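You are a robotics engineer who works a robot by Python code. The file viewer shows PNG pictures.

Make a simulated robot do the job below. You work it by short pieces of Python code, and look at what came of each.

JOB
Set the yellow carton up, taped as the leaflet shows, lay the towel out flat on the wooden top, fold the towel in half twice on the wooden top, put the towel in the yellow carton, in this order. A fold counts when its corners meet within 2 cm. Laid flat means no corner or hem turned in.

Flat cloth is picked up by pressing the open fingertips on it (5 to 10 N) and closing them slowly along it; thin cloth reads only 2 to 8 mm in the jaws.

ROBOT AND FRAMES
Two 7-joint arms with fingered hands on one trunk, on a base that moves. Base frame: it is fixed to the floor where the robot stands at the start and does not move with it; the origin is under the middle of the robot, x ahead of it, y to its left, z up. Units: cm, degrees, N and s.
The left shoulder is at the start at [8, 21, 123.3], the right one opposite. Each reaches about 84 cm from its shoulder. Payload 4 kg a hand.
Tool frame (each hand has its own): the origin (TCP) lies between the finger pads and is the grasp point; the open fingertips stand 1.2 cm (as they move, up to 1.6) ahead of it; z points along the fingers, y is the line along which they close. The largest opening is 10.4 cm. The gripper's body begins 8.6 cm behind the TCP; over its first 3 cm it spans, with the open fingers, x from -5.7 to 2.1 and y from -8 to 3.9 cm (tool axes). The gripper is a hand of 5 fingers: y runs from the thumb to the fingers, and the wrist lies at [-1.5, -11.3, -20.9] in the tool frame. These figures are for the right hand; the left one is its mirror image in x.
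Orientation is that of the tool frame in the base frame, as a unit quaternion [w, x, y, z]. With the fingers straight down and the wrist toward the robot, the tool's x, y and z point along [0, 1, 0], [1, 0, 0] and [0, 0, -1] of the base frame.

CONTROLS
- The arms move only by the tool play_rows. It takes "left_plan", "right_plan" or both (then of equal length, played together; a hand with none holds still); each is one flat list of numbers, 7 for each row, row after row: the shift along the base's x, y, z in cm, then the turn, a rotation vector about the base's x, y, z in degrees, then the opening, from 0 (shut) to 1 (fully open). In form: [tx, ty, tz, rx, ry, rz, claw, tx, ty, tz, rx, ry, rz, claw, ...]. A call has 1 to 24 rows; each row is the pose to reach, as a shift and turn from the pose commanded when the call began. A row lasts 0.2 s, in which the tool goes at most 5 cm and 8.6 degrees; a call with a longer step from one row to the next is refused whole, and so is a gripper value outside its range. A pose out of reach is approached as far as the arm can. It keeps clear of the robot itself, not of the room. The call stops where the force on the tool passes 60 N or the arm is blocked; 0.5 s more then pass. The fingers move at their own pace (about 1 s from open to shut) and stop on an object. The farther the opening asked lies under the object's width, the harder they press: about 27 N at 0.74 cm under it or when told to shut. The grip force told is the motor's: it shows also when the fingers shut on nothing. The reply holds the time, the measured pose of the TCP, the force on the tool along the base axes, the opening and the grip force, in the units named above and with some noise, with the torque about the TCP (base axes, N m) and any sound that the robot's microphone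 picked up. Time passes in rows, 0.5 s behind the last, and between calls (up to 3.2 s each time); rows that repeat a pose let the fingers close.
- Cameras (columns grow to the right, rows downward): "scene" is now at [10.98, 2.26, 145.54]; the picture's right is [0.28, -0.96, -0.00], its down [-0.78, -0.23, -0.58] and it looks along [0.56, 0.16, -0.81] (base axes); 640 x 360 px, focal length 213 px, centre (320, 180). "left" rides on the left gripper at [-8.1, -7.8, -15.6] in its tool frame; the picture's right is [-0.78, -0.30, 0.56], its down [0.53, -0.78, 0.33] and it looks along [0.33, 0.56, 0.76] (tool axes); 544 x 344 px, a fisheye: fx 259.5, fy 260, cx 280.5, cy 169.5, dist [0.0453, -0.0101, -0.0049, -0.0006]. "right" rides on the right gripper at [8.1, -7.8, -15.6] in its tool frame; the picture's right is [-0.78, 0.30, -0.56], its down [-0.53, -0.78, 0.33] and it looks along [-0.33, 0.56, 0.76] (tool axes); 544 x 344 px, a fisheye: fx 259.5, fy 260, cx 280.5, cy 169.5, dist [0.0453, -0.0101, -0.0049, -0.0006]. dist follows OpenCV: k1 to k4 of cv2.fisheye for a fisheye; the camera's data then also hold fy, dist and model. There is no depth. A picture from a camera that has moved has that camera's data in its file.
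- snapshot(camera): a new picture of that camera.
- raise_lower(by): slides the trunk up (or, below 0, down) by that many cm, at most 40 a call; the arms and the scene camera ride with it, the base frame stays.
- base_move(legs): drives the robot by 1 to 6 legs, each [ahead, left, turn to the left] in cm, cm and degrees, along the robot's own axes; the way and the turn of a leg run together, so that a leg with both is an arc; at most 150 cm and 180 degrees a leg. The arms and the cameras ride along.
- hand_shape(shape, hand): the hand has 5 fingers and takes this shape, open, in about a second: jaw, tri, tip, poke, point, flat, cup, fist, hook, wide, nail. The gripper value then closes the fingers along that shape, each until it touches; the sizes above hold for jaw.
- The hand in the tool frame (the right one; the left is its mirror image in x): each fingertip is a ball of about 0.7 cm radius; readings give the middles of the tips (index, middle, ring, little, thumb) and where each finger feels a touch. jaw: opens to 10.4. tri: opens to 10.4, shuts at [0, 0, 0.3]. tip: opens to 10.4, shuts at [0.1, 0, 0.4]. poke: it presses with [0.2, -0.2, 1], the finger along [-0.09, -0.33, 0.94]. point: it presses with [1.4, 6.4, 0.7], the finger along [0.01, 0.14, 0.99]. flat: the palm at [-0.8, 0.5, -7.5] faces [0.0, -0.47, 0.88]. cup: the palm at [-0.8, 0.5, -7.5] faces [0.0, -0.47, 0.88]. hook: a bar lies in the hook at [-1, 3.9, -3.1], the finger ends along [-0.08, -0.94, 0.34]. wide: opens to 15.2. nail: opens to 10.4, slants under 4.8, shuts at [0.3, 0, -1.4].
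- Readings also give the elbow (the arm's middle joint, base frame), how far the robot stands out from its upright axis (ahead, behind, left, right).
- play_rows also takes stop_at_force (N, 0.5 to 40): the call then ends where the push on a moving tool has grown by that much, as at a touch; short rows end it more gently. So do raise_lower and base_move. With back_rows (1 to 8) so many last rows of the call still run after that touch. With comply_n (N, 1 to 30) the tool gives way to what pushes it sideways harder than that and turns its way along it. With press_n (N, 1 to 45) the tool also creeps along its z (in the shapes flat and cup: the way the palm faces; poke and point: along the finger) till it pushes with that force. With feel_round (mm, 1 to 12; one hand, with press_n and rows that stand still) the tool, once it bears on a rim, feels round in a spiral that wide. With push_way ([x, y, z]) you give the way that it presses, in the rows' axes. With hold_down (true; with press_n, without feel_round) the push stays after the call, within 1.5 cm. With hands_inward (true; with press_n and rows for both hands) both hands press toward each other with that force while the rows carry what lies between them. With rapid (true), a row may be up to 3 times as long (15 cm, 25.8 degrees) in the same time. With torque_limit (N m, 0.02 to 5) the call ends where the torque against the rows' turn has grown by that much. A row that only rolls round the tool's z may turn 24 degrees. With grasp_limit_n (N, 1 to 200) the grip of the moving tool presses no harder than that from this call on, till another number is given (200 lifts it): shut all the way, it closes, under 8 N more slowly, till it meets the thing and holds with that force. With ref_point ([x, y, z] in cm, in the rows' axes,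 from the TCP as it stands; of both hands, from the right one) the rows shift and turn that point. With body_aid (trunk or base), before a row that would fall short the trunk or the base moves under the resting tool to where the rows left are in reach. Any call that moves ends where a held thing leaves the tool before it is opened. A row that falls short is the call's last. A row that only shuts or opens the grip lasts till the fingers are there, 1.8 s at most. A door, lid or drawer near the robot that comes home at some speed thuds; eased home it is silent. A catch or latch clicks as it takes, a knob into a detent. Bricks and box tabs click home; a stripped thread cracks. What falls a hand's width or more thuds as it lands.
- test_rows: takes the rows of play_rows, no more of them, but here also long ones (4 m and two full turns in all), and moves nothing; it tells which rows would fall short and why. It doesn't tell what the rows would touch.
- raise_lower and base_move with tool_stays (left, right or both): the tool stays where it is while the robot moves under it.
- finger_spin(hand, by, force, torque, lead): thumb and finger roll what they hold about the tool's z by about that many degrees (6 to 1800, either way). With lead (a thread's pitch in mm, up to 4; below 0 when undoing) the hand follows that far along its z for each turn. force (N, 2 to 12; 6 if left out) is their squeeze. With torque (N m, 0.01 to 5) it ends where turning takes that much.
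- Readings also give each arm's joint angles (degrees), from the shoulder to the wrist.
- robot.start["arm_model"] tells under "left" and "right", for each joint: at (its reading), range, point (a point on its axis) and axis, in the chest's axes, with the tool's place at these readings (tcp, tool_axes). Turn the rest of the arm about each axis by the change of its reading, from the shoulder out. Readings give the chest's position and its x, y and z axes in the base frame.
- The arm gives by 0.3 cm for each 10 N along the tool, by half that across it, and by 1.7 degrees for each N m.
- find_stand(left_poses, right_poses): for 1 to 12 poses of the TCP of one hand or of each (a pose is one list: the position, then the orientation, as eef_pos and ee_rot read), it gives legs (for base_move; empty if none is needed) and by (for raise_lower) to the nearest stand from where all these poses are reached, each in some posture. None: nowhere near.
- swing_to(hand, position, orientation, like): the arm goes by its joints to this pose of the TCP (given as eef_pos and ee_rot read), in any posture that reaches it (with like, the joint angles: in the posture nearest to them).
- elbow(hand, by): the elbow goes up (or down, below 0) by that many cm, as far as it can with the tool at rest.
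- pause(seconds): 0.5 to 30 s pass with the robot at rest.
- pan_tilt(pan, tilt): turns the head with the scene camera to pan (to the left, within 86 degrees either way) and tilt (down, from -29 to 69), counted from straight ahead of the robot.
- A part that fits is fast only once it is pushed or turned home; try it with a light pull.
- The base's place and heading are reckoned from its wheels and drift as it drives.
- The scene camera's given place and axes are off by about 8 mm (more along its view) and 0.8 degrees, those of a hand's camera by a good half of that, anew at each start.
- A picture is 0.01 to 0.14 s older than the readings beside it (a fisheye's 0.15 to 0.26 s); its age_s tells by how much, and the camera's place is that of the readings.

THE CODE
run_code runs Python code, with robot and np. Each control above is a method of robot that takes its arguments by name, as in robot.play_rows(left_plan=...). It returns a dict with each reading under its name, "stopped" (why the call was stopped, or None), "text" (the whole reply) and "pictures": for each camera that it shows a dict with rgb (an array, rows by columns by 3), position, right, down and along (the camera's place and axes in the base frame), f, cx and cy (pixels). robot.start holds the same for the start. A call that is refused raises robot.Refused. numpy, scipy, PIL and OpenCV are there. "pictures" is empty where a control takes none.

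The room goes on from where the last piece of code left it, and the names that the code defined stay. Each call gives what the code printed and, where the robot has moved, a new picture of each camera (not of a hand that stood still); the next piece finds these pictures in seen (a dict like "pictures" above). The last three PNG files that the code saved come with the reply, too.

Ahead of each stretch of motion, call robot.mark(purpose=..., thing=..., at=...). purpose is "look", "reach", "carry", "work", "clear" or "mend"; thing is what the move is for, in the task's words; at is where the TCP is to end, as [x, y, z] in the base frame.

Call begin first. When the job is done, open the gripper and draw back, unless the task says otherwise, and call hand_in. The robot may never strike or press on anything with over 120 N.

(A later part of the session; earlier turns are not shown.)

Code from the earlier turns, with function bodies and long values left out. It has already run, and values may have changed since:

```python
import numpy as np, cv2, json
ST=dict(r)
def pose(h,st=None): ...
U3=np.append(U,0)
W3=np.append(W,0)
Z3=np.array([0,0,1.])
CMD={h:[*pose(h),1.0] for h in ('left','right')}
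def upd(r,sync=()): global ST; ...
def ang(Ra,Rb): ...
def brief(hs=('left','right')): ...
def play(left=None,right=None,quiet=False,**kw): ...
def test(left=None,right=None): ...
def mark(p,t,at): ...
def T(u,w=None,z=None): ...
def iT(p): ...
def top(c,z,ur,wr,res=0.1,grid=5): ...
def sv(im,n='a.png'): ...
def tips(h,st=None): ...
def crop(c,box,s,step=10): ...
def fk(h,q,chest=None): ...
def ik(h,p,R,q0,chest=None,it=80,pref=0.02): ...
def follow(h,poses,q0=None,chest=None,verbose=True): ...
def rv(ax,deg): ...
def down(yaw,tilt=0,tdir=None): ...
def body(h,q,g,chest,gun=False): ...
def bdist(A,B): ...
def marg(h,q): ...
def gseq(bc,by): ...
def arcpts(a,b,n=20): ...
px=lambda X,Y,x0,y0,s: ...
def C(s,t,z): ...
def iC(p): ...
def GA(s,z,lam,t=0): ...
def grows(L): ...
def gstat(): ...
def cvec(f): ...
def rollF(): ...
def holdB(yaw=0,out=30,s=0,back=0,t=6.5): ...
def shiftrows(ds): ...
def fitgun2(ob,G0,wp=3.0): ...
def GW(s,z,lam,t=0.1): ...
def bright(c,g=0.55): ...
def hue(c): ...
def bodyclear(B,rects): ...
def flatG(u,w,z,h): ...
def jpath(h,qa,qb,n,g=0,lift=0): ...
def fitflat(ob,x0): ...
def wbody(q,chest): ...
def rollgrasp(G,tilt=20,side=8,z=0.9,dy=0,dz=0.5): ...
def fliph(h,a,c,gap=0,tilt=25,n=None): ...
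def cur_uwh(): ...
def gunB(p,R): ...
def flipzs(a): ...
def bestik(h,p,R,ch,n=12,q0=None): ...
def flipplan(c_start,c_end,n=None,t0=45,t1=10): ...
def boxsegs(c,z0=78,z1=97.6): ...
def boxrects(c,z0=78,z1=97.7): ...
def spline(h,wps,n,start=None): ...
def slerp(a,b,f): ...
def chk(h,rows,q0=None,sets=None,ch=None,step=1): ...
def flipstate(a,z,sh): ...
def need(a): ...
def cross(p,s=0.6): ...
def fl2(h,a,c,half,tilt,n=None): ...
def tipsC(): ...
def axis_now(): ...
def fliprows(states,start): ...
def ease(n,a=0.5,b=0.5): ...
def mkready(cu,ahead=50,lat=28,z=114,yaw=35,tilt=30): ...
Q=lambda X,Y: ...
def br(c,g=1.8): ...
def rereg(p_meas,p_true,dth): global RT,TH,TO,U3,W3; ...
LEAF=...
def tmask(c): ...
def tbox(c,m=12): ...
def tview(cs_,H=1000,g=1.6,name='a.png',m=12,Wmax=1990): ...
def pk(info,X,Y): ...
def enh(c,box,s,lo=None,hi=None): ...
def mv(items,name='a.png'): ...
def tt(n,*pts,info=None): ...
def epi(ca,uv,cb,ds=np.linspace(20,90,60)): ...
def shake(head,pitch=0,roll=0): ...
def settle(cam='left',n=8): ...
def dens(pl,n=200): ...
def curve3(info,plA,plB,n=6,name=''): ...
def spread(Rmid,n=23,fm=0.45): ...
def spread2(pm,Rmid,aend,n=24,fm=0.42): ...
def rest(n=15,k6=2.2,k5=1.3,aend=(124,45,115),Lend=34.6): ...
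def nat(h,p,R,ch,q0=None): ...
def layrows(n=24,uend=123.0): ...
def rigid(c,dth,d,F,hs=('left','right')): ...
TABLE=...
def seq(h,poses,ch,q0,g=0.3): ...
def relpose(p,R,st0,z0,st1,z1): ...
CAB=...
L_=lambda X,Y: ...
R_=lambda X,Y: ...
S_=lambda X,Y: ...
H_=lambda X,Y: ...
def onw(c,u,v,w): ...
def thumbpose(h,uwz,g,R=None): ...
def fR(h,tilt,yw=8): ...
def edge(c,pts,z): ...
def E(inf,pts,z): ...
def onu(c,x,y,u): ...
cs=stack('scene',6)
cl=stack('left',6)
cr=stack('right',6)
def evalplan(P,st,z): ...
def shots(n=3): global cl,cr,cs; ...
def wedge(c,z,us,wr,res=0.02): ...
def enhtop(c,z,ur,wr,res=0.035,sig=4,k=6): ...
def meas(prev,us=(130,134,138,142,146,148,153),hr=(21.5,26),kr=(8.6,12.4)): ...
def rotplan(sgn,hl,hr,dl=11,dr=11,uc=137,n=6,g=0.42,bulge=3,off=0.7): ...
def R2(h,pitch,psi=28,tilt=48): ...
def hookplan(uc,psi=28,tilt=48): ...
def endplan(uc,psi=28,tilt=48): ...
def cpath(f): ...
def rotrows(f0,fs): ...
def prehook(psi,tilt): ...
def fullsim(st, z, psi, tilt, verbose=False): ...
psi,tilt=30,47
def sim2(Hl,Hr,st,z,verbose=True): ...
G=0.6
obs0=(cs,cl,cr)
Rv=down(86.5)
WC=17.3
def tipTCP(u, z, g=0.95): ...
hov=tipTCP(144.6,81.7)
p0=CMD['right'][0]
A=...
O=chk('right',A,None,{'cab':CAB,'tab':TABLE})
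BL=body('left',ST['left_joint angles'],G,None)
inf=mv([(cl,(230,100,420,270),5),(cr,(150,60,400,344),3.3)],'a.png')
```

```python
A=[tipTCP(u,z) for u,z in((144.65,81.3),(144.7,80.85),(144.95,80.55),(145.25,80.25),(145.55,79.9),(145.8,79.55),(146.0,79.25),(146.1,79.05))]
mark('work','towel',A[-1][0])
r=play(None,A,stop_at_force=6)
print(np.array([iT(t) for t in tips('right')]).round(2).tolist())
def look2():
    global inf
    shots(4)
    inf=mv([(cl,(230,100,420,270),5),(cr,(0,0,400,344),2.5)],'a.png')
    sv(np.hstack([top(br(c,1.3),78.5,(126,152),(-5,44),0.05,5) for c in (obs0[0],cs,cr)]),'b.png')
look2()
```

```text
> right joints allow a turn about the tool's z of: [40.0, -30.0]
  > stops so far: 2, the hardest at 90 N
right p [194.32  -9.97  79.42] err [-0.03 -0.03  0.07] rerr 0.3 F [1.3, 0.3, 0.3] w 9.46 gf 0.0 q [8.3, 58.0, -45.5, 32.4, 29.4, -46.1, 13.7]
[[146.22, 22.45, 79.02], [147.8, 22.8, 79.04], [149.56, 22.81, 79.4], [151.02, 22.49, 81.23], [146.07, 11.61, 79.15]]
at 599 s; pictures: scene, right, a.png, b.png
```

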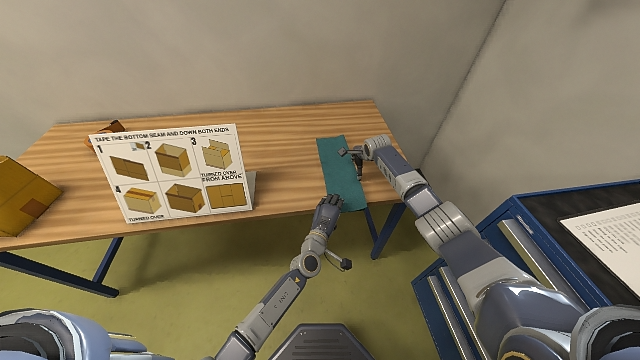

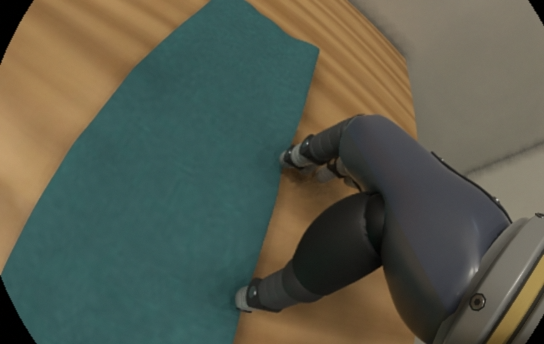

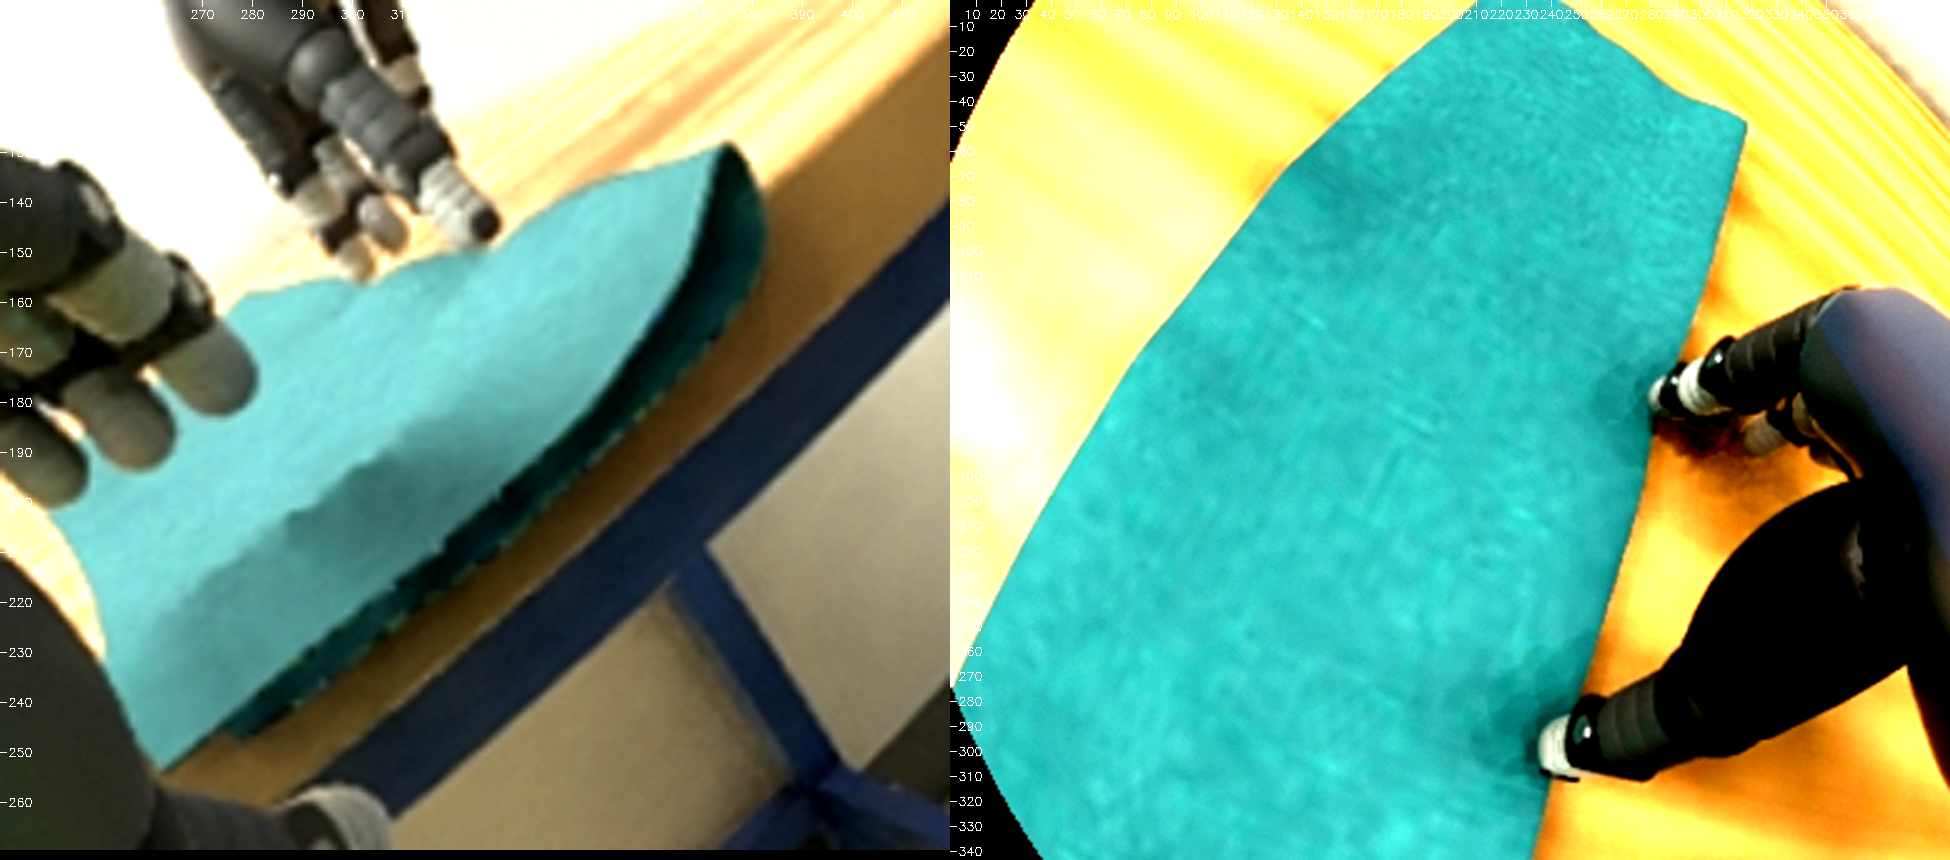

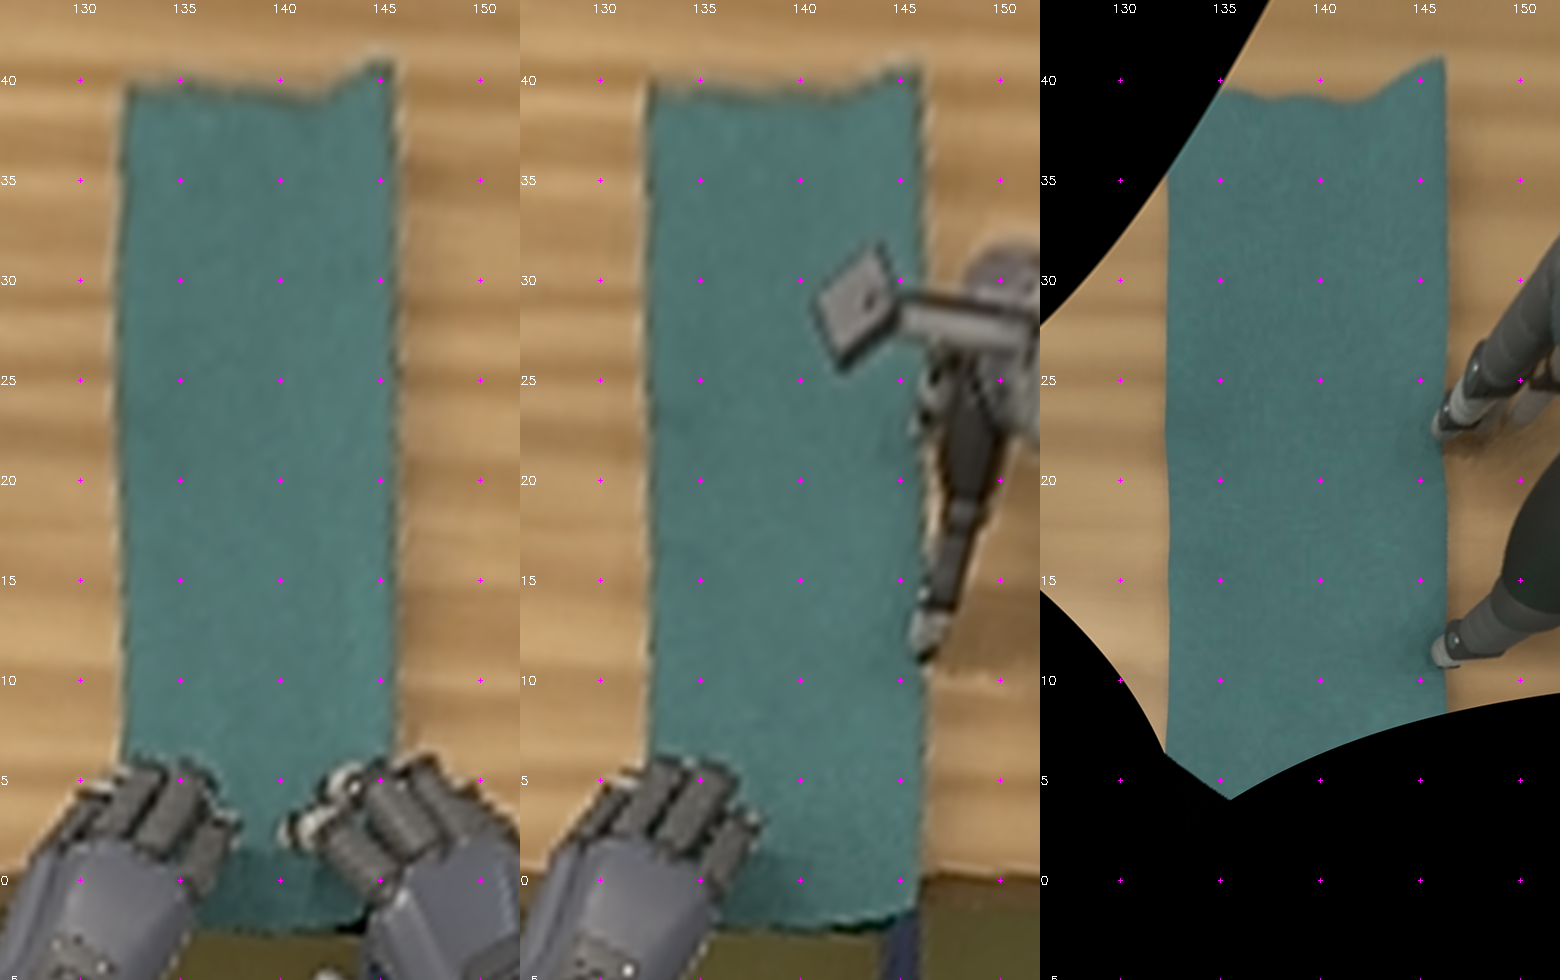

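```python
p,R,g=CMD['right']
A=[(p+Z3*z-W3*w,R,g) for z,w in((0.6,0),(1.8,0.3),(3.2,1.2),(4.2,2.6),(4.6,3.4))]
mark('clear','towel',A[-1][0])
r=play(None,A)
look2()
```

```text
> right joints allow a turn about the tool's z of: [70.0, -60.0]
  > stops so far: 2, the hardest at 90 N
right p [193.8  -13.34  83.93] err [ 0.13 -0.07 -0.02] rerr 0.4 F [0.9, 0.8, -0.3] w 9.46 gf 0.0 q [16.2, 53.4, -46.5, 53.3, 25.2, -59.0, 17.5]
at 601 s; pictures: scene, right, a.png, b.png
```

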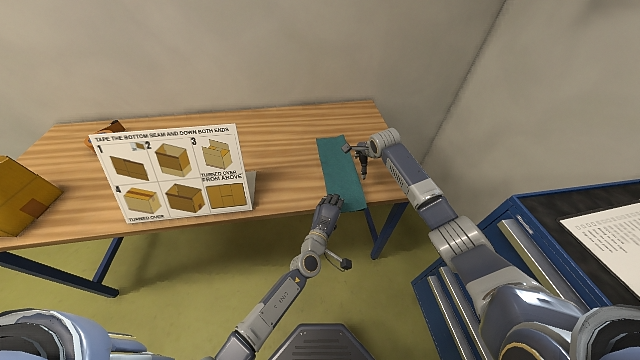

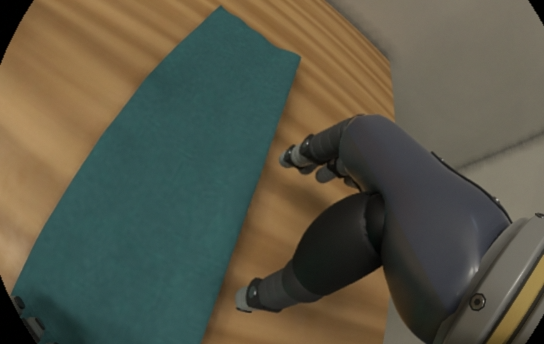

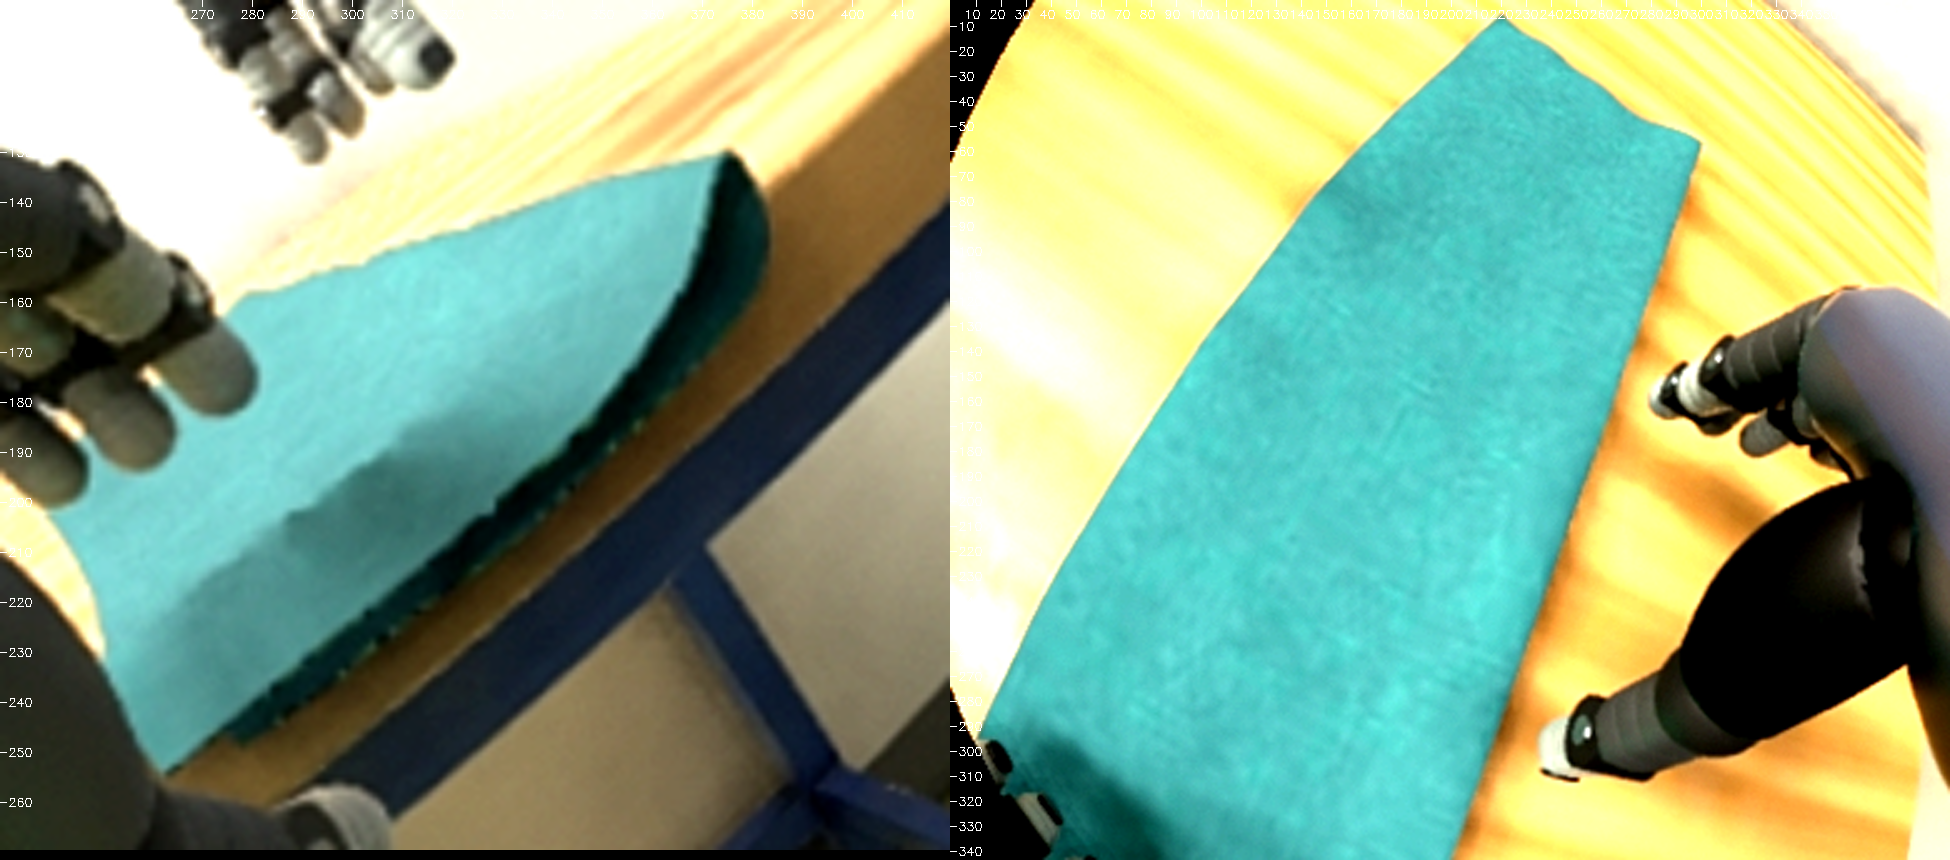

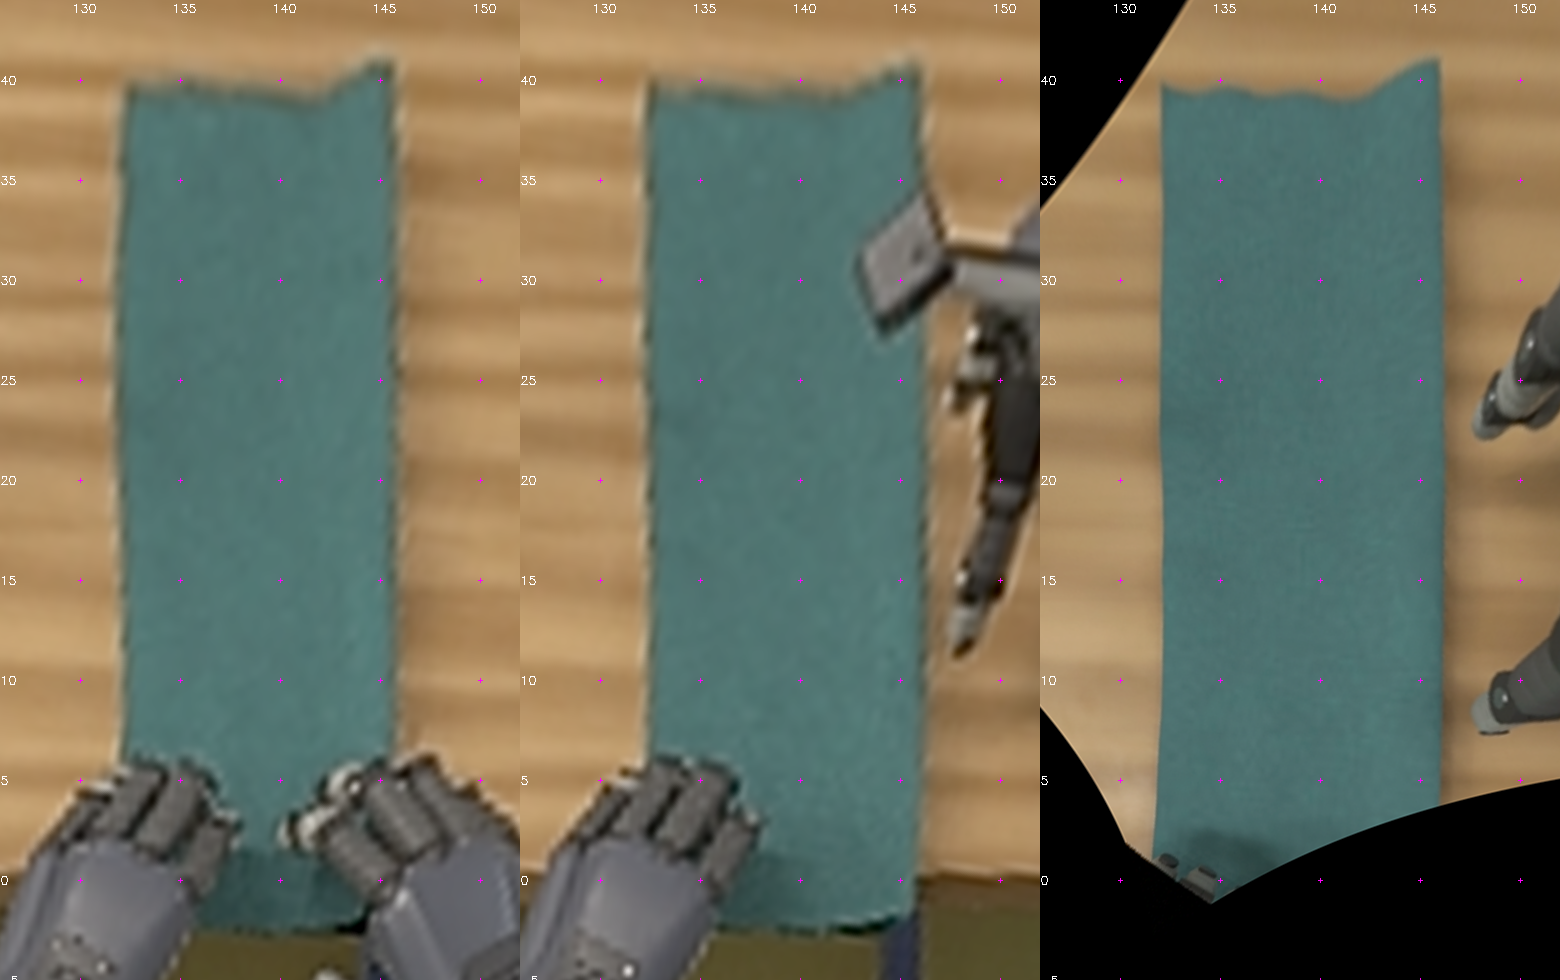

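```python
UT={'left':134.5,'right':143.2}
RH={h:R2(h,0,psi-1,tilt) for h in UT}
phR=thumbpose('right',(UT['right']+0.5,-4.4,76.3),0.56,RH['right'])
Ar=spline('right',[(T(147,3,86),slerp(CMD['right'][1],RH['right'],0.5),0.72),(phR[0]+Z3*4+U3*1.2-W3*0.5,slerp(CMD['right'][1],RH['right'],0.9),0.58),phR],13)
hook=[(-3.2,76.1,0.55),(-1.9,76.1,0.54),(-0.95,76.4,0.52),(-0.65,77.1,0.47),(-0.6,77.7,0.44),(-0.55,78.1,0.42)]
Ar+=[thumbpose('right',(UT['right']+0.3*(i==0),w,z),g,RH['right']) for i,(w,z,g) in enumerate(hook)]
Al=[tuple(CMD['left'])]*12+[thumbpose('left',(UT['left']-0.7,-4.1,76.15),0.57,RH['left'])]+[thumbpose('left',(UT['left']-0.3*(i==0),w,z),g,RH['left']) for i,(w,z,g) in enumerate(hook)]
O={'left':chk('left',Al,None,{'tab':TABLE}),'right':chk('right',Ar,None,{'tab':TABLE,'cab':CAB})}
print([round(float(bdist(body('left',a[0],x[2],None),body('right',b[0],y[2],None))),1) for a,b,x,y in zip(O['left'],O['right'],Al,Ar)])
print([(iT(x[0]+x[1].apply([0,-(0.83+5.15*x[2]),0.3]))).round(1).tolist() for x in Ar])
t=test(Al,Ar)
```

```text
right max step 2.2 5.3
left ep 0.0 marg [33, 33, 33, 33, 33, 33, 33, 33, 33, 33, 33, 33, 31, 20, 9, 3, 3, 4, 5] q [ 102.  -10. -126.   74. -136.   -7.  129.]
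    tab [3.1, 3.1, 3.1, 3.1, 3.1, 3.1, 3.1, 3.1, 3.1, 3.1, 3.1, 3.1, 2.8, 2.6, 1.4, 0.5, 0.2, 0.1, 0.1]
right ep 0.0 marg [56, 58, 61, 63, 61, 56, 51, 45, 41, 39, 40, 41, 43, 46, 50, 52, 53, 53, 53] q [ 54.   8. -48.  74.  98. -44. -98.]
    tab [4.8, 4.9, 4.9, 5.0, 5.1, 5.2, 5.6, 6.1, 6.3, 5.9, 4.9, 4.0, 2.9, 2.6, 1.4, 0.5, 0.2, 0.1, 0.1]
    cab [13.9, 13.0, 12.7, 13.0, 13.9, 15.4, 16.1, 15.5, 15.1, 15.0, 14.9, 14.9, 14.9, 15.1, 15.4, 15.4, 15.3, 15.2, 15.2]
[10.6, 10.1, 9.9, 9.7, 9.7, 9.6, 9.4, 8.1, 6.7, 5.3, 3.9, 2.8, 2.3, 1.8, 1.3, 1.4, 1.8, 2.0, 2.1]
[[146.4, 7.3, 83.7], [147.0, 5.6, 83.7], [147.4, 4.0, 83.8], [147.7, 2.4, 83.8], [147.9, 0.8, 83.9], [147.8, -0.8, 83.9], [147.5, -2.3, 83.9], [146.9, -3.6, 83.6], [146.2, -4.7, 83.0], [145.4, -5.2, 81.8], [144.6, -5.2, 79.7], [144.0, -4.7, 77.5], [143.7, -4.4, 76.3], [143.5, -3.2, 76.1], [143.2, -1.9, 76.1], [143.2, -1.0, 76.4], [143.2, -0.6, 77.1], [143.2, -0.6, 77.7], [143.2, -0.5, 78.1]]
every row is in reach
left fingertips at the last pose, as now bent (base frame): [[182.4, -21.8, 82.9], [181.1, -20.7, 82.9], [179.7, -19.9, 83.2], [178.1, -19.3, 84.2], [178.5, -25.4, 77.3]]
right fingertips at the last pose, as now bent (base frame): [[185.3, -21.5, 84.0], [186.8, -20.8, 84.3], [188.5, -20.6, 84.7], [190.4, -21.5, 85.8], [188.1, -28.7, 76.2]]
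at 601 s; pictures: scene
```

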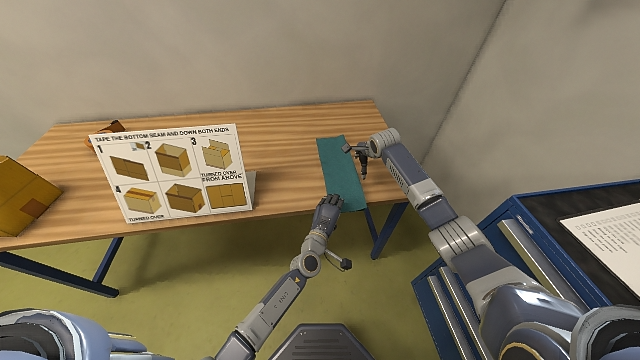

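```python
def nullscan(h,p,R,q0,n=14,step=7,ch=None):
    res=[]
    for sgn in(1,-1):
        q=ik(h,p,R,q0,ch)[0]; prev=None
        for k in range(n*4):
            P_,Rq,pt,ax=fk(h,q,ch); J=np.vstack([np.cross(ax,P_-pt).T,20*ax.T]); nv=np.linalg.svd(J)[2][-1]
            if prev is None: nv=nv*sgn
            elif nv@prev<0: nv=-nv
            prev=nv; q=q+nv*step
            for _ in range(4):
                P_,Rq,pt,ax=fk(h,q,ch); J=np.vstack([np.cross(ax,P_-pt).T,20*ax.T]); e=np.concatenate([p-P_,20*(R*Rq.inv()).as_rotvec()]); q=q+np.degrees(np.linalg.pinv(J)@e)
            if marg(h,q)<0: break
            if k%4==3: res.append((sgn*k,q.round(0).tolist(),iT(fk(h,q,ch)[2][3]).round(0).tolist()))
    for x in sorted(res): print(x)
print(ST['left_joint angles'],iT(ST['left_elbow']))
nullscan('left',CMD['left'][0],CMD['left'][1],ST['left_joint angles'],n=12)
```

```text
[88.3, -1.8, -122.7, 76.5, -118.3, -14.1, 118.9] [101.82 -43.39  89.73]
(-3, [91.0, -2.0, -126.0, 76.0, -118.0, -14.0, 119.0], [102.0, -43.0, 90.0])
(3, [68.0, -8.0, -95.0, 76.0, -144.0, -9.0, 138.0], [105.0, -45.0, 90.0])
at 601 s; pictures: none, as the robot has not moved
```

```python
p,R,_=Al[-1]
for q0 in([64,32,-96,97,-31,-17,63],[60,20,-95,80,-60,-20,70],[70,10,-110,80,-100,-20,100],[50,40,-90,80,-60,-30,60],[60,45,-110,80,-80,-30,80],[40,20,-70,80,-60,-10,60],[50,60,-110,80,-100,-40,90]):
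    q,ep,er,pt=ik('left',p,R,q0); print(q.round(0),round(ep,2),iT(pt[3]).round(0),marg('left',q).round(0))
```

```text
[ 21.  13. -68.  74. -88. -23. 104.] 0.0 [ 99. -36.  90.] 68.0
[ 25.  17. -77.  74. -84. -27. 105.] 0.0 [ 98. -35.  91.] 67.0
[ 102.  -10. -126.   74. -136.   -7.  129.] 0.01 [106. -43.  90.] 5.0
[ 26.  19. -81.  74. -81. -29. 105.] 0.0 [ 97. -34.  91.] 66.0
[ 27.  22. -86.  74. -78. -32. 106.] 0.0 [ 97. -32.  92.] 61.0
[ 16.  11. -61.  74. -91. -21. 104.] 0.01 [100. -37.  90.] 68.0
[ 28.  26. -92.  74. -74. -36. 108.] 0.0 [ 96. -30.  93.] 55.0
at 601 s; pictures: none, as the robot has not moved
```

```python
mark('reach','towel',CMD['left'][0])
r=robot.elbow(hand='left',by=4); upd(r,()); print(r['stopped'],iT(ST['left_elbow'])); brief()
O=chk('left',Al,None,{'tab':TABLE}); print([int(x[0][5]) for x in O])
```

```text
None [101.82 -43.39  89.73]
left p [178.92 -26.58  79.08] err [-0.13  0.1  -0.19] rerr 0.1 F [0.0, 0.4, 0.7] w 6.06 gf 0.0 q [88.2, -1.8, -122.7, 76.5, -118.3, -14.1, 118.9]
right p [193.79 -13.35  83.93] err [ 0.12 -0.08 -0.02] rerr 0.3 F [0.8, -0.5, -0.5] w 9.46 gf 0.2 q [16.2, 53.5, -46.4, 53.2, 25.3, -59.1, 17.5]
left ep 0.0 marg [33, 33, 33, 33, 33, 33, 33, 33, 33, 33, 33, 33, 31, 20, 9, 3, 3, 4, 5] q [ 102.  -10. -126.   74. -136.   -7.  129.]
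    tab [3.1, 3.1, 3.1, 3.1, 3.1, 3.1, 3.1, 3.1, 3.1, 3.1, 3.1, 3.1, 2.8, 2.6, 1.4, 0.5, 0.2, 0.1, 0.1]
[-11, -11, -11, -11, -11, -11, -11, -11, -11, -11, -11, -11, -12, -11, -10, -9, -8, -7, -6]
at 601 s; pictures: scene
```

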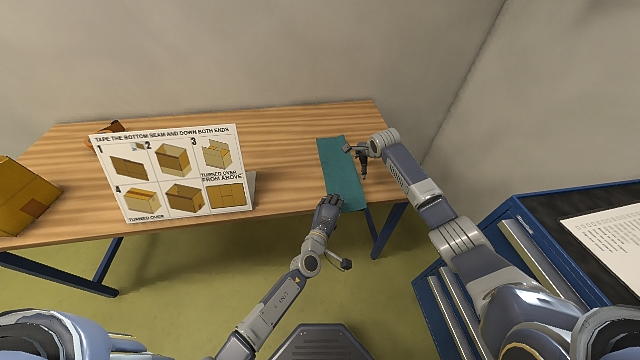

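```python
print(r['text'][:300]); print([l for l in r['text'].split('\n') if 'elbow' in l or 'short' in l])
```

```text
t: 601.0
left_eef_pos: [178.92, -26.58, 79.08]
left_ee_rot: [0.142, 0.325, 0.858, 0.372]
left_contact_force: [0.0, 0.4, 0.7]
left_wrist_torque: [0.0, 0.03, 0.02]
left_gripper_width: 6.06
left_grip_force: 0.0
left_shape: jaw
left_fingertips: [[-0.57, 3.78, 0.44], [1.16, 3.75, 0.39], [2.71, 3.81, -0.0
['left_elbow: [138.43, -60.42, 89.73]', 'right_elbow: [193.3, -54.78, 100.93]']
at 601 s; pictures: none, as the robot has not moved
```

```python
def foldrows(h,start):
    u=iT(start[0])[0]
    return spline(h,[(T(u,1.5,82),R2(h,3,psi-1,tilt),0),(T(u,6,86.5),R2(h,14,psi-1,tilt),0),(T(u,11,91),R2(h,28,psi-1,tilt),0),(T(u,15,94),R2(h,36,psi-1,tilt),0)],10,start=start)
Fl=foldrows('left',thumbpose('left',(UT['left'],-0.2,79.2),0,RH['left'])); Fr=foldrows('right',thumbpose('right',(UT['right'],-0.2,79.2),0,RH['right']))
t=test(Al[12:]+Fl,Ar[12:]+Fr)
O=chk('left',Al[12:]+Fl,None,{'tab':TABLE}); print(np.array([x[0] for x in O]).round(0))
q0=np.array(ST['left_joint angles']); tgt=Al[12]
q1=ik('left',tgt[0],tgt[1],[35,25,-92,76,-74,-34,106])[0]; print(q1.round(0))
for f in np.linspace(0,1,7):
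    p,R,pt,_=fk('left',q0+(q1-q0)*f); print(iT(p).round(1),round(ang(R,tgt[1]),1))
```

```text
left max step 2.5 4.6
right max step 2.5 4.6
left hand would fall short: row 12, 13, 14, 15, 16, 17 (row 12: joint 1, 5 at its end (1 is at the shoulder); short by 1.3 cm and 3.0 degrees; another posture of the arm reaches the last pose; with body_aid the robot looks for a place from which the rows are in reach)
left fingertips at the last pose, as now bent (base frame): [[184.8, -6.9, 94.6], [183.4, -6.0, 94.1], [182.0, -5.1, 94.0], [180.5, -4.0, 94.8], [180.3, -13.0, 92.7]]
right fingertips at the last pose, as now bent (base frame): [[189.1, -6.6, 95.0], [190.6, -5.9, 94.7], [192.3, -5.5, 94.6], [194.3, -5.7, 95.8], [191.2, -17.0, 92.5]]
left ep 7.7 marg [31, 20, 9, 3, 3, 4, 5, 13, 17, 9, 3, 0, 0, 0, 0, 0, 0] q [ 107.  -55.  -89.   81. -164.   32.  120.]
    tab [2.8, 2.6, 1.4, 0.5, 0.2, 0.1, 0.1, 1.5, 3.5, 5.3, 7.0, 8.2, 8.8, 9.6, 10.6, 11.6, 12.1]
[[  76.   -5. -107.   76. -126.  -13.  123.]
 [  87.   -7. -115.   74. -134.  -11.  129.]
 [  98.   -9. -125.   72. -142.  -10.  136.]
 [ 104.  -10. -130.   71. -146.   -9.  139.]
 [ 104.  -10. -129.   72. -143.   -8.  136.]
 [ 103.  -10. -128.   73. -139.   -7.  132.]
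 [ 102.  -10. -126.   74. -136.   -7.  129.]
 [  94.  -10. -118.   77. -110.   -3.  102.]
 [  90.  -30.  -89.   80. -126.   17.   95.]
 [  98.  -43.  -84.   81. -144.   28.   99.]
 [ 104.  -49.  -86.   81. -160.   34.  109.]
 [ 107.  -52.  -87.   81. -164.   36.  113.]
 [ 107.  -49.  -91.   81. -164.   35.  120.]
 [ 107.  -51.  -90.   81. -164.   35.  120.]
 [ 107.  -53.  -89.   81. -164.   34.  120.]
 [ 107.  -55.  -89.   81. -164.   33.  120.]
 [ 107.  -55.  -89.   81. -164.   32.  120.]]
[ 36.  19. -97.  76. -82. -36. 109.]
[134.8  -2.3  79.2] 1.0
[134.2  -3.5  77.9] 1.4
[133.7  -4.   77.1] 1.7
[133.3  -4.   76.8] 1.7
[133.3  -3.5  77.1] 1.5
[133.8  -2.8  77.8] 0.9
[134.9  -2.   79.1] 0.0
at 601 s; pictures: scene
```

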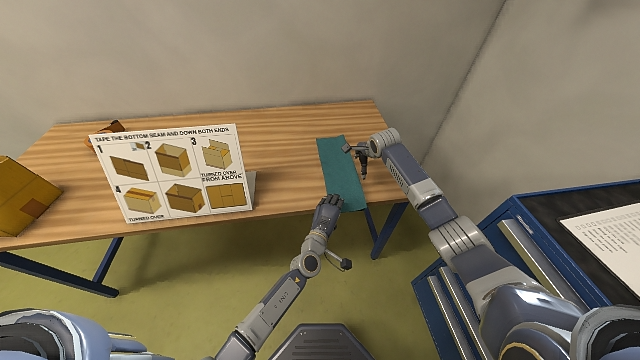

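```python
tg=thumbpose('left',(UT['left']-1.0,-5.5,78.6),0.6,RH['left'])
q1=ik('left',tg[0],tg[1],[42,32,-100,78,-72,-38,104])[0]; print(q1.round(0))
for f in np.linspace(0,1,7):
    q=q0+(q1-q0)*f; p,R,pt,_=fk('left',q); print(iT(p).round(1),bodyclear(body('left',q,0.6,None),TABLE),iT(pt[3]).round(0))
O=chk('left',Al[13:]+Fl,q1,{'tab':TABLE,'leaf':LEAF}); print(np.array([x[0] for x in O]).round(0)[::3])
```

```text
[  41.   22. -105.   83.  -74.  -39.  102.]
[134.8  -2.3  79.2] 3.0 [102. -43.  90.]
[134.2  -3.4  78.8] 2.6 [100. -43.  90.]
[133.6  -3.9  78.7] 2.7 [ 98. -42.  90.]
[133.3  -4.   79. ] 3.0 [ 96. -40.  90.]
[133.3  -3.9  79.6] 3.5 [ 95. -38.  91.]
[133.7  -3.6  80.5] 4.4 [ 94. -36.  91.]
[134.7  -3.4  81.7] 5.1 [ 94. -33.  92.]
left ep 0.0 marg [52, 56, 58, 59, 60, 61, 61, 65, 66, 66, 66, 67, 66, 60, 56, 54] q [ 14.  70. -77.  61.  47. -40.  45.]
    tab [2.6, 1.4, 0.5, 0.2, 0.1, 0.1, 1.5, 3.5, 5.3, 7.0, 8.5, 9.9, 11.3, 12.8, 14.0, 14.5]
    leaf [24.0, 23.7, 23.2, 23.2, 23.4, 23.5, 23.0, 22.7, 22.3, 21.4, 20.5, 19.7, 18.9, 17.9, 17.1, 16.8]
[[ 31.  22. -95.  74. -80. -37. 110.]
 [ 26.  23. -88.  72. -79. -34. 110.]
 [ 31.  20. -86.  77. -74. -29. 100.]
 [ 24.  38. -81.  81. -21. -35.  71.]
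 [ 19.  58. -80.  74.  19. -39.  60.]
 [ 14.  70. -77.  61.  47. -40.  45.]]
at 601 s; pictures: none, as the robot has not moved
```

```python
qq=tg[1].as_quat()
mark('reach','towel',tg[0])
r=robot.swing_to(hand='left',position=[float(x) for x in tg[0]],orientation=[float(qq[3]),float(qq[0]),float(qq[1]),float(qq[2])],like=[float(x) for x in q1])
upd(r,('left',)); CMD['left'][2]=0.6; print(r['stopped'],iT(ST['left_elbow']),iT(pose('left')[0])); brief()
hookL=[thumbpose('left',(UT['left']-0.3*(i==0),w,z),g,RH['left']) for i,(w,z,g) in enumerate(hook)]
Al=[tuple(CMD['left'])]*10+[thumbpose('left',(UT['left']-0.9,-5.2,78.0),0.6,RH['left']),thumbpose('left',(UT['left']-0.8,-4.8,76.9),0.58,RH['left']),thumbpose('left',(UT['left']-0.6,-4.2,76.2),0.57,RH['left'])]+hookL
t=test(Al[9:]+Fl,Ar[9:]+Fr)
```

```text
None [ 94.43 -33.53  92.02] [134.72  -3.45  81.74]
left p [178.69 -27.91  81.74] err [0. 0. 0.] rerr 0.0 F [0.0, 0.0, 0.0] w 6.08 gf 0.1 q [41.3, 21.0, -105.0, 83.1, -74.7, -39.2, 101.7]
right p [193.78 -13.34  83.94] err [ 0.11 -0.07 -0.01] rerr 0.3 F [0.3, 0.2, 0.5] w 9.46 gf 0.1 q [16.2, 53.4, -46.4, 53.2, 25.3, -59.1, 17.5]
every row is in reach
left fingertips at the last pose, as now bent (base frame): [[184.9, -6.9, 94.6], [183.6, -6.0, 94.2], [182.2, -5.1, 94.1], [180.6, -4.0, 94.8], [180.5, -12.9, 92.7]]
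right fingertips at the last pose, as now bent (base frame): [[189.0, -6.3, 95.2], [190.6, -5.9, 94.7], [192.3, -5.5, 94.6], [194.3, -5.7, 95.8], [191.2, -17.0, 92.5]]
at 603 s; pictures: scene, left
```

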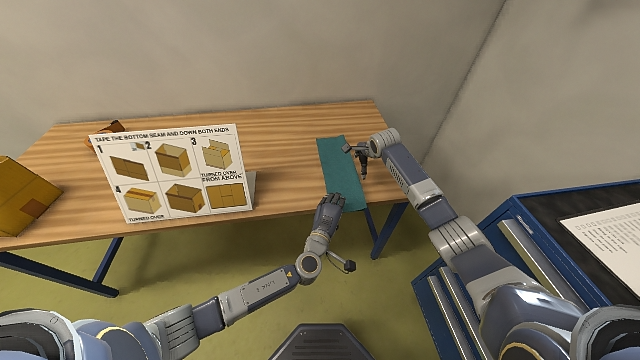

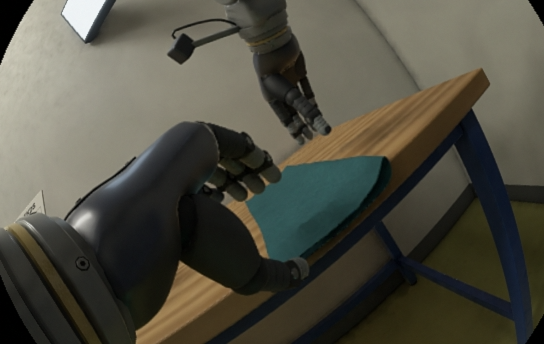

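```python
O={'left':follow('left',[x[:2] for x in Al],verbose=False),'right':follow('right',[x[:2] for x in Ar],verbose=False)}
d=[round(float(bdist(body('left',a[0],x[2],None),body('right',b[0],y[2],None))),1) for a,b,x,y in zip(O['left'],O['right'],Al,Ar)]; print(d)
if min(d)>0.8:
    mark('reach','towel',Ar[-1][0])
    r=play(Al,Ar)
    for h in UT: print(np.array([iT(t) for t in tips(h)]).round(1).tolist())
    shots(4)
    inf=mv([(cl,(220,110,420,300),4.7),(cr,(140,110,340,300),4.7)],'a.png')
    sv(crop(br(cs,1.3),(300,170,400,230),14),'b.png')
```

```text
[10.2, 8.9, 8.2, 8.0, 8.1, 8.7, 9.2, 7.9, 6.4, 4.9, 3.5, 2.7, 2.2, 1.8, 1.3, 1.4, 1.8, 2.0, 2.1]
  > left joints allow a turn about the tool's z of: [110.0, -300.0]
  > right joints allow a turn about the tool's z of: [90.0, -290.0]
  > stops so far: 2, the hardest at 90 N
left p [180.38 -23.62  80.51] err [0.14 0.02 0.02] rerr 0.2 F [0.4, -0.3, -0.2] w 4.36 gf 0.1 q [27.5, 25.4, -91.6, 73.7, -75.1, -36.4, 108.3]
right p [187.21 -25.15  80.44] err [ 0.18 -0.12 -0.05] rerr 0.4 F [0.2, 0.1, 0.0] w 4.21 gf 0.0 q [65.7, 10.7, -63.3, 74.7, 102.1, -40.9, -98.6]
[[137.1, 2.8, 82.5], [135.7, 3.6, 82.3], [134.1, 4.2, 82.7], [132.4, 4.2, 83.6], [134.7, -0.5, 78.1]]
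[[140.9, 2.5, 82.1], [142.4, 3.5, 82.3], [144.1, 3.9, 82.5], [145.7, 4.1, 83.4], [143.3, -0.6, 78.3]]
at 607 s; pictures: scene, right, left, a.png, b.png
```

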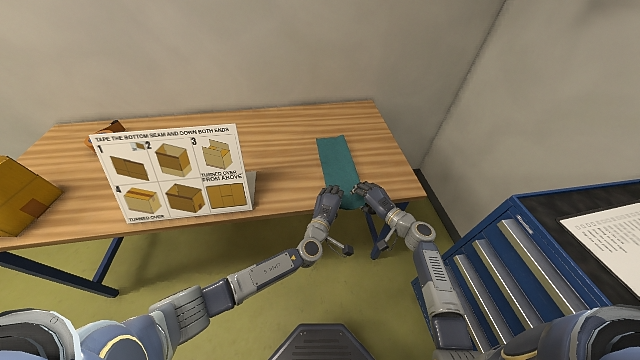

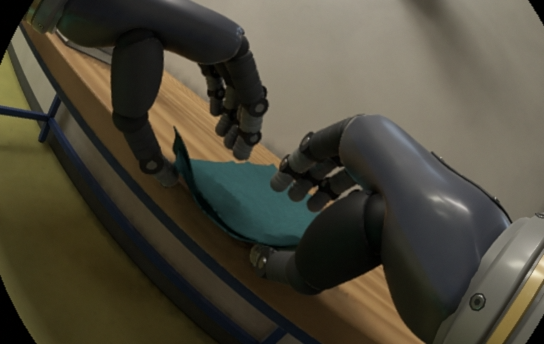

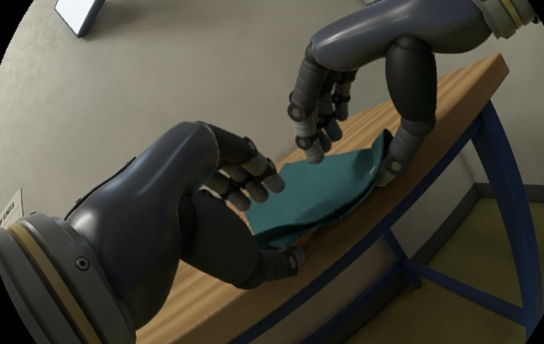

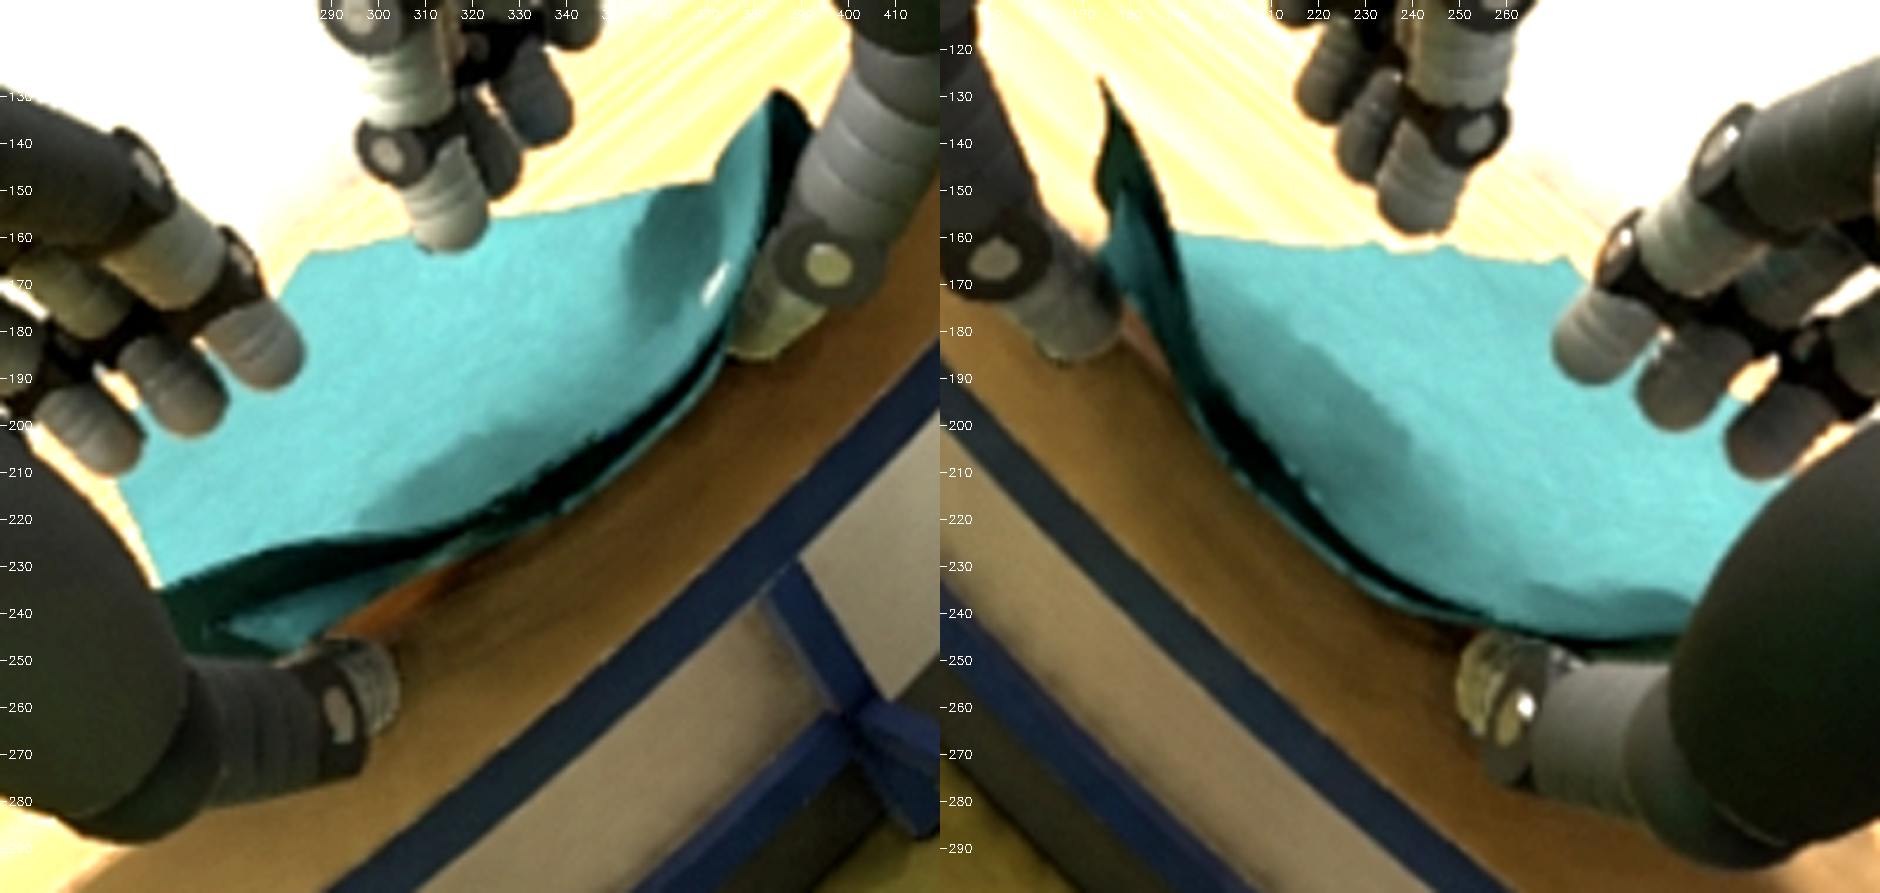

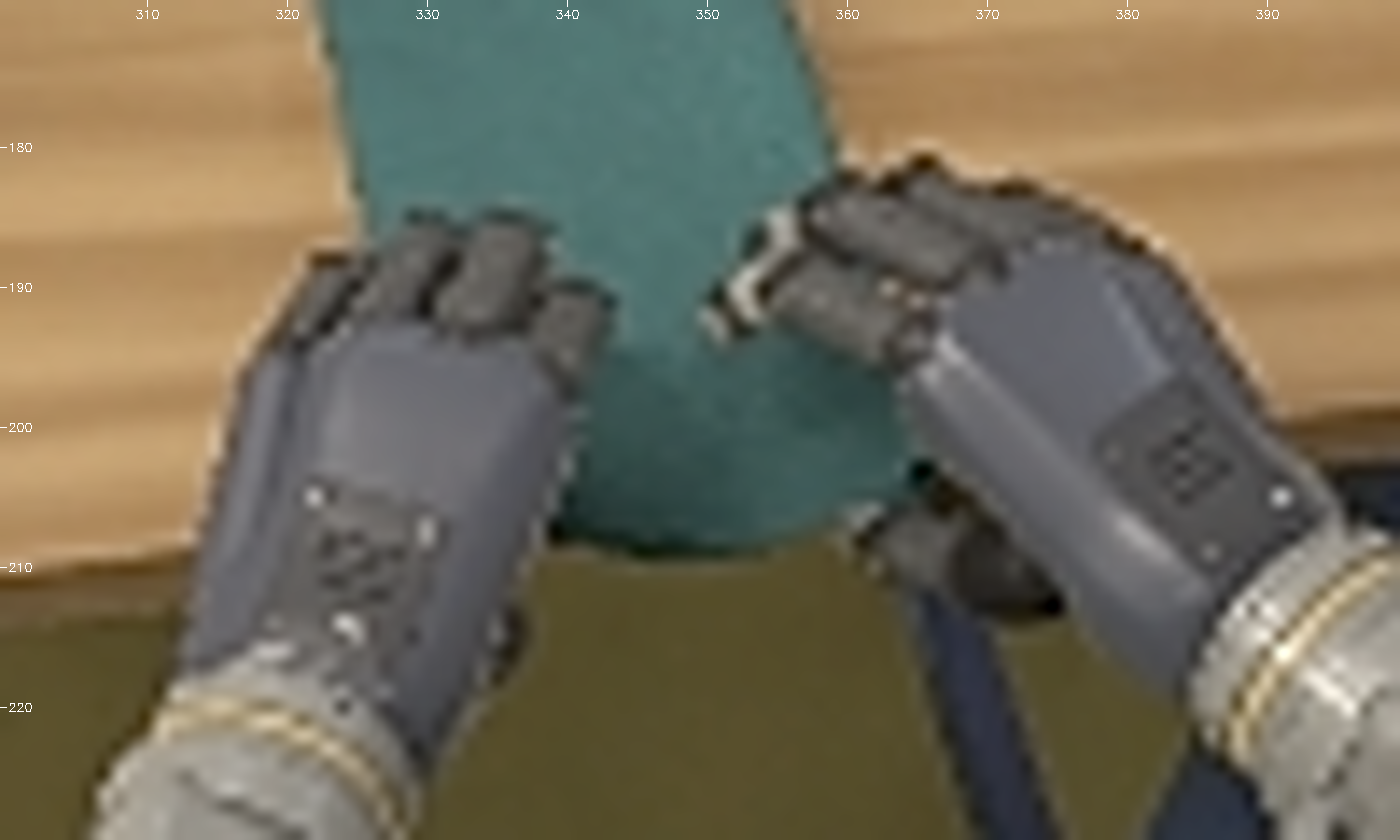

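```python
shots(8)
inf=mv([(br(cl,1.6),(240,210,330,280),11),(br(cr,1.6),(140,120,215,200),11)],'a.png')
sv(np.hstack([crop(br(cl,2.0),(340,115,420,200),11),crop(br(cr,2.0),(225,205,315,290),11)]),'b.png')
```

```text
at 607 s; pictures: a.png, b.png
```

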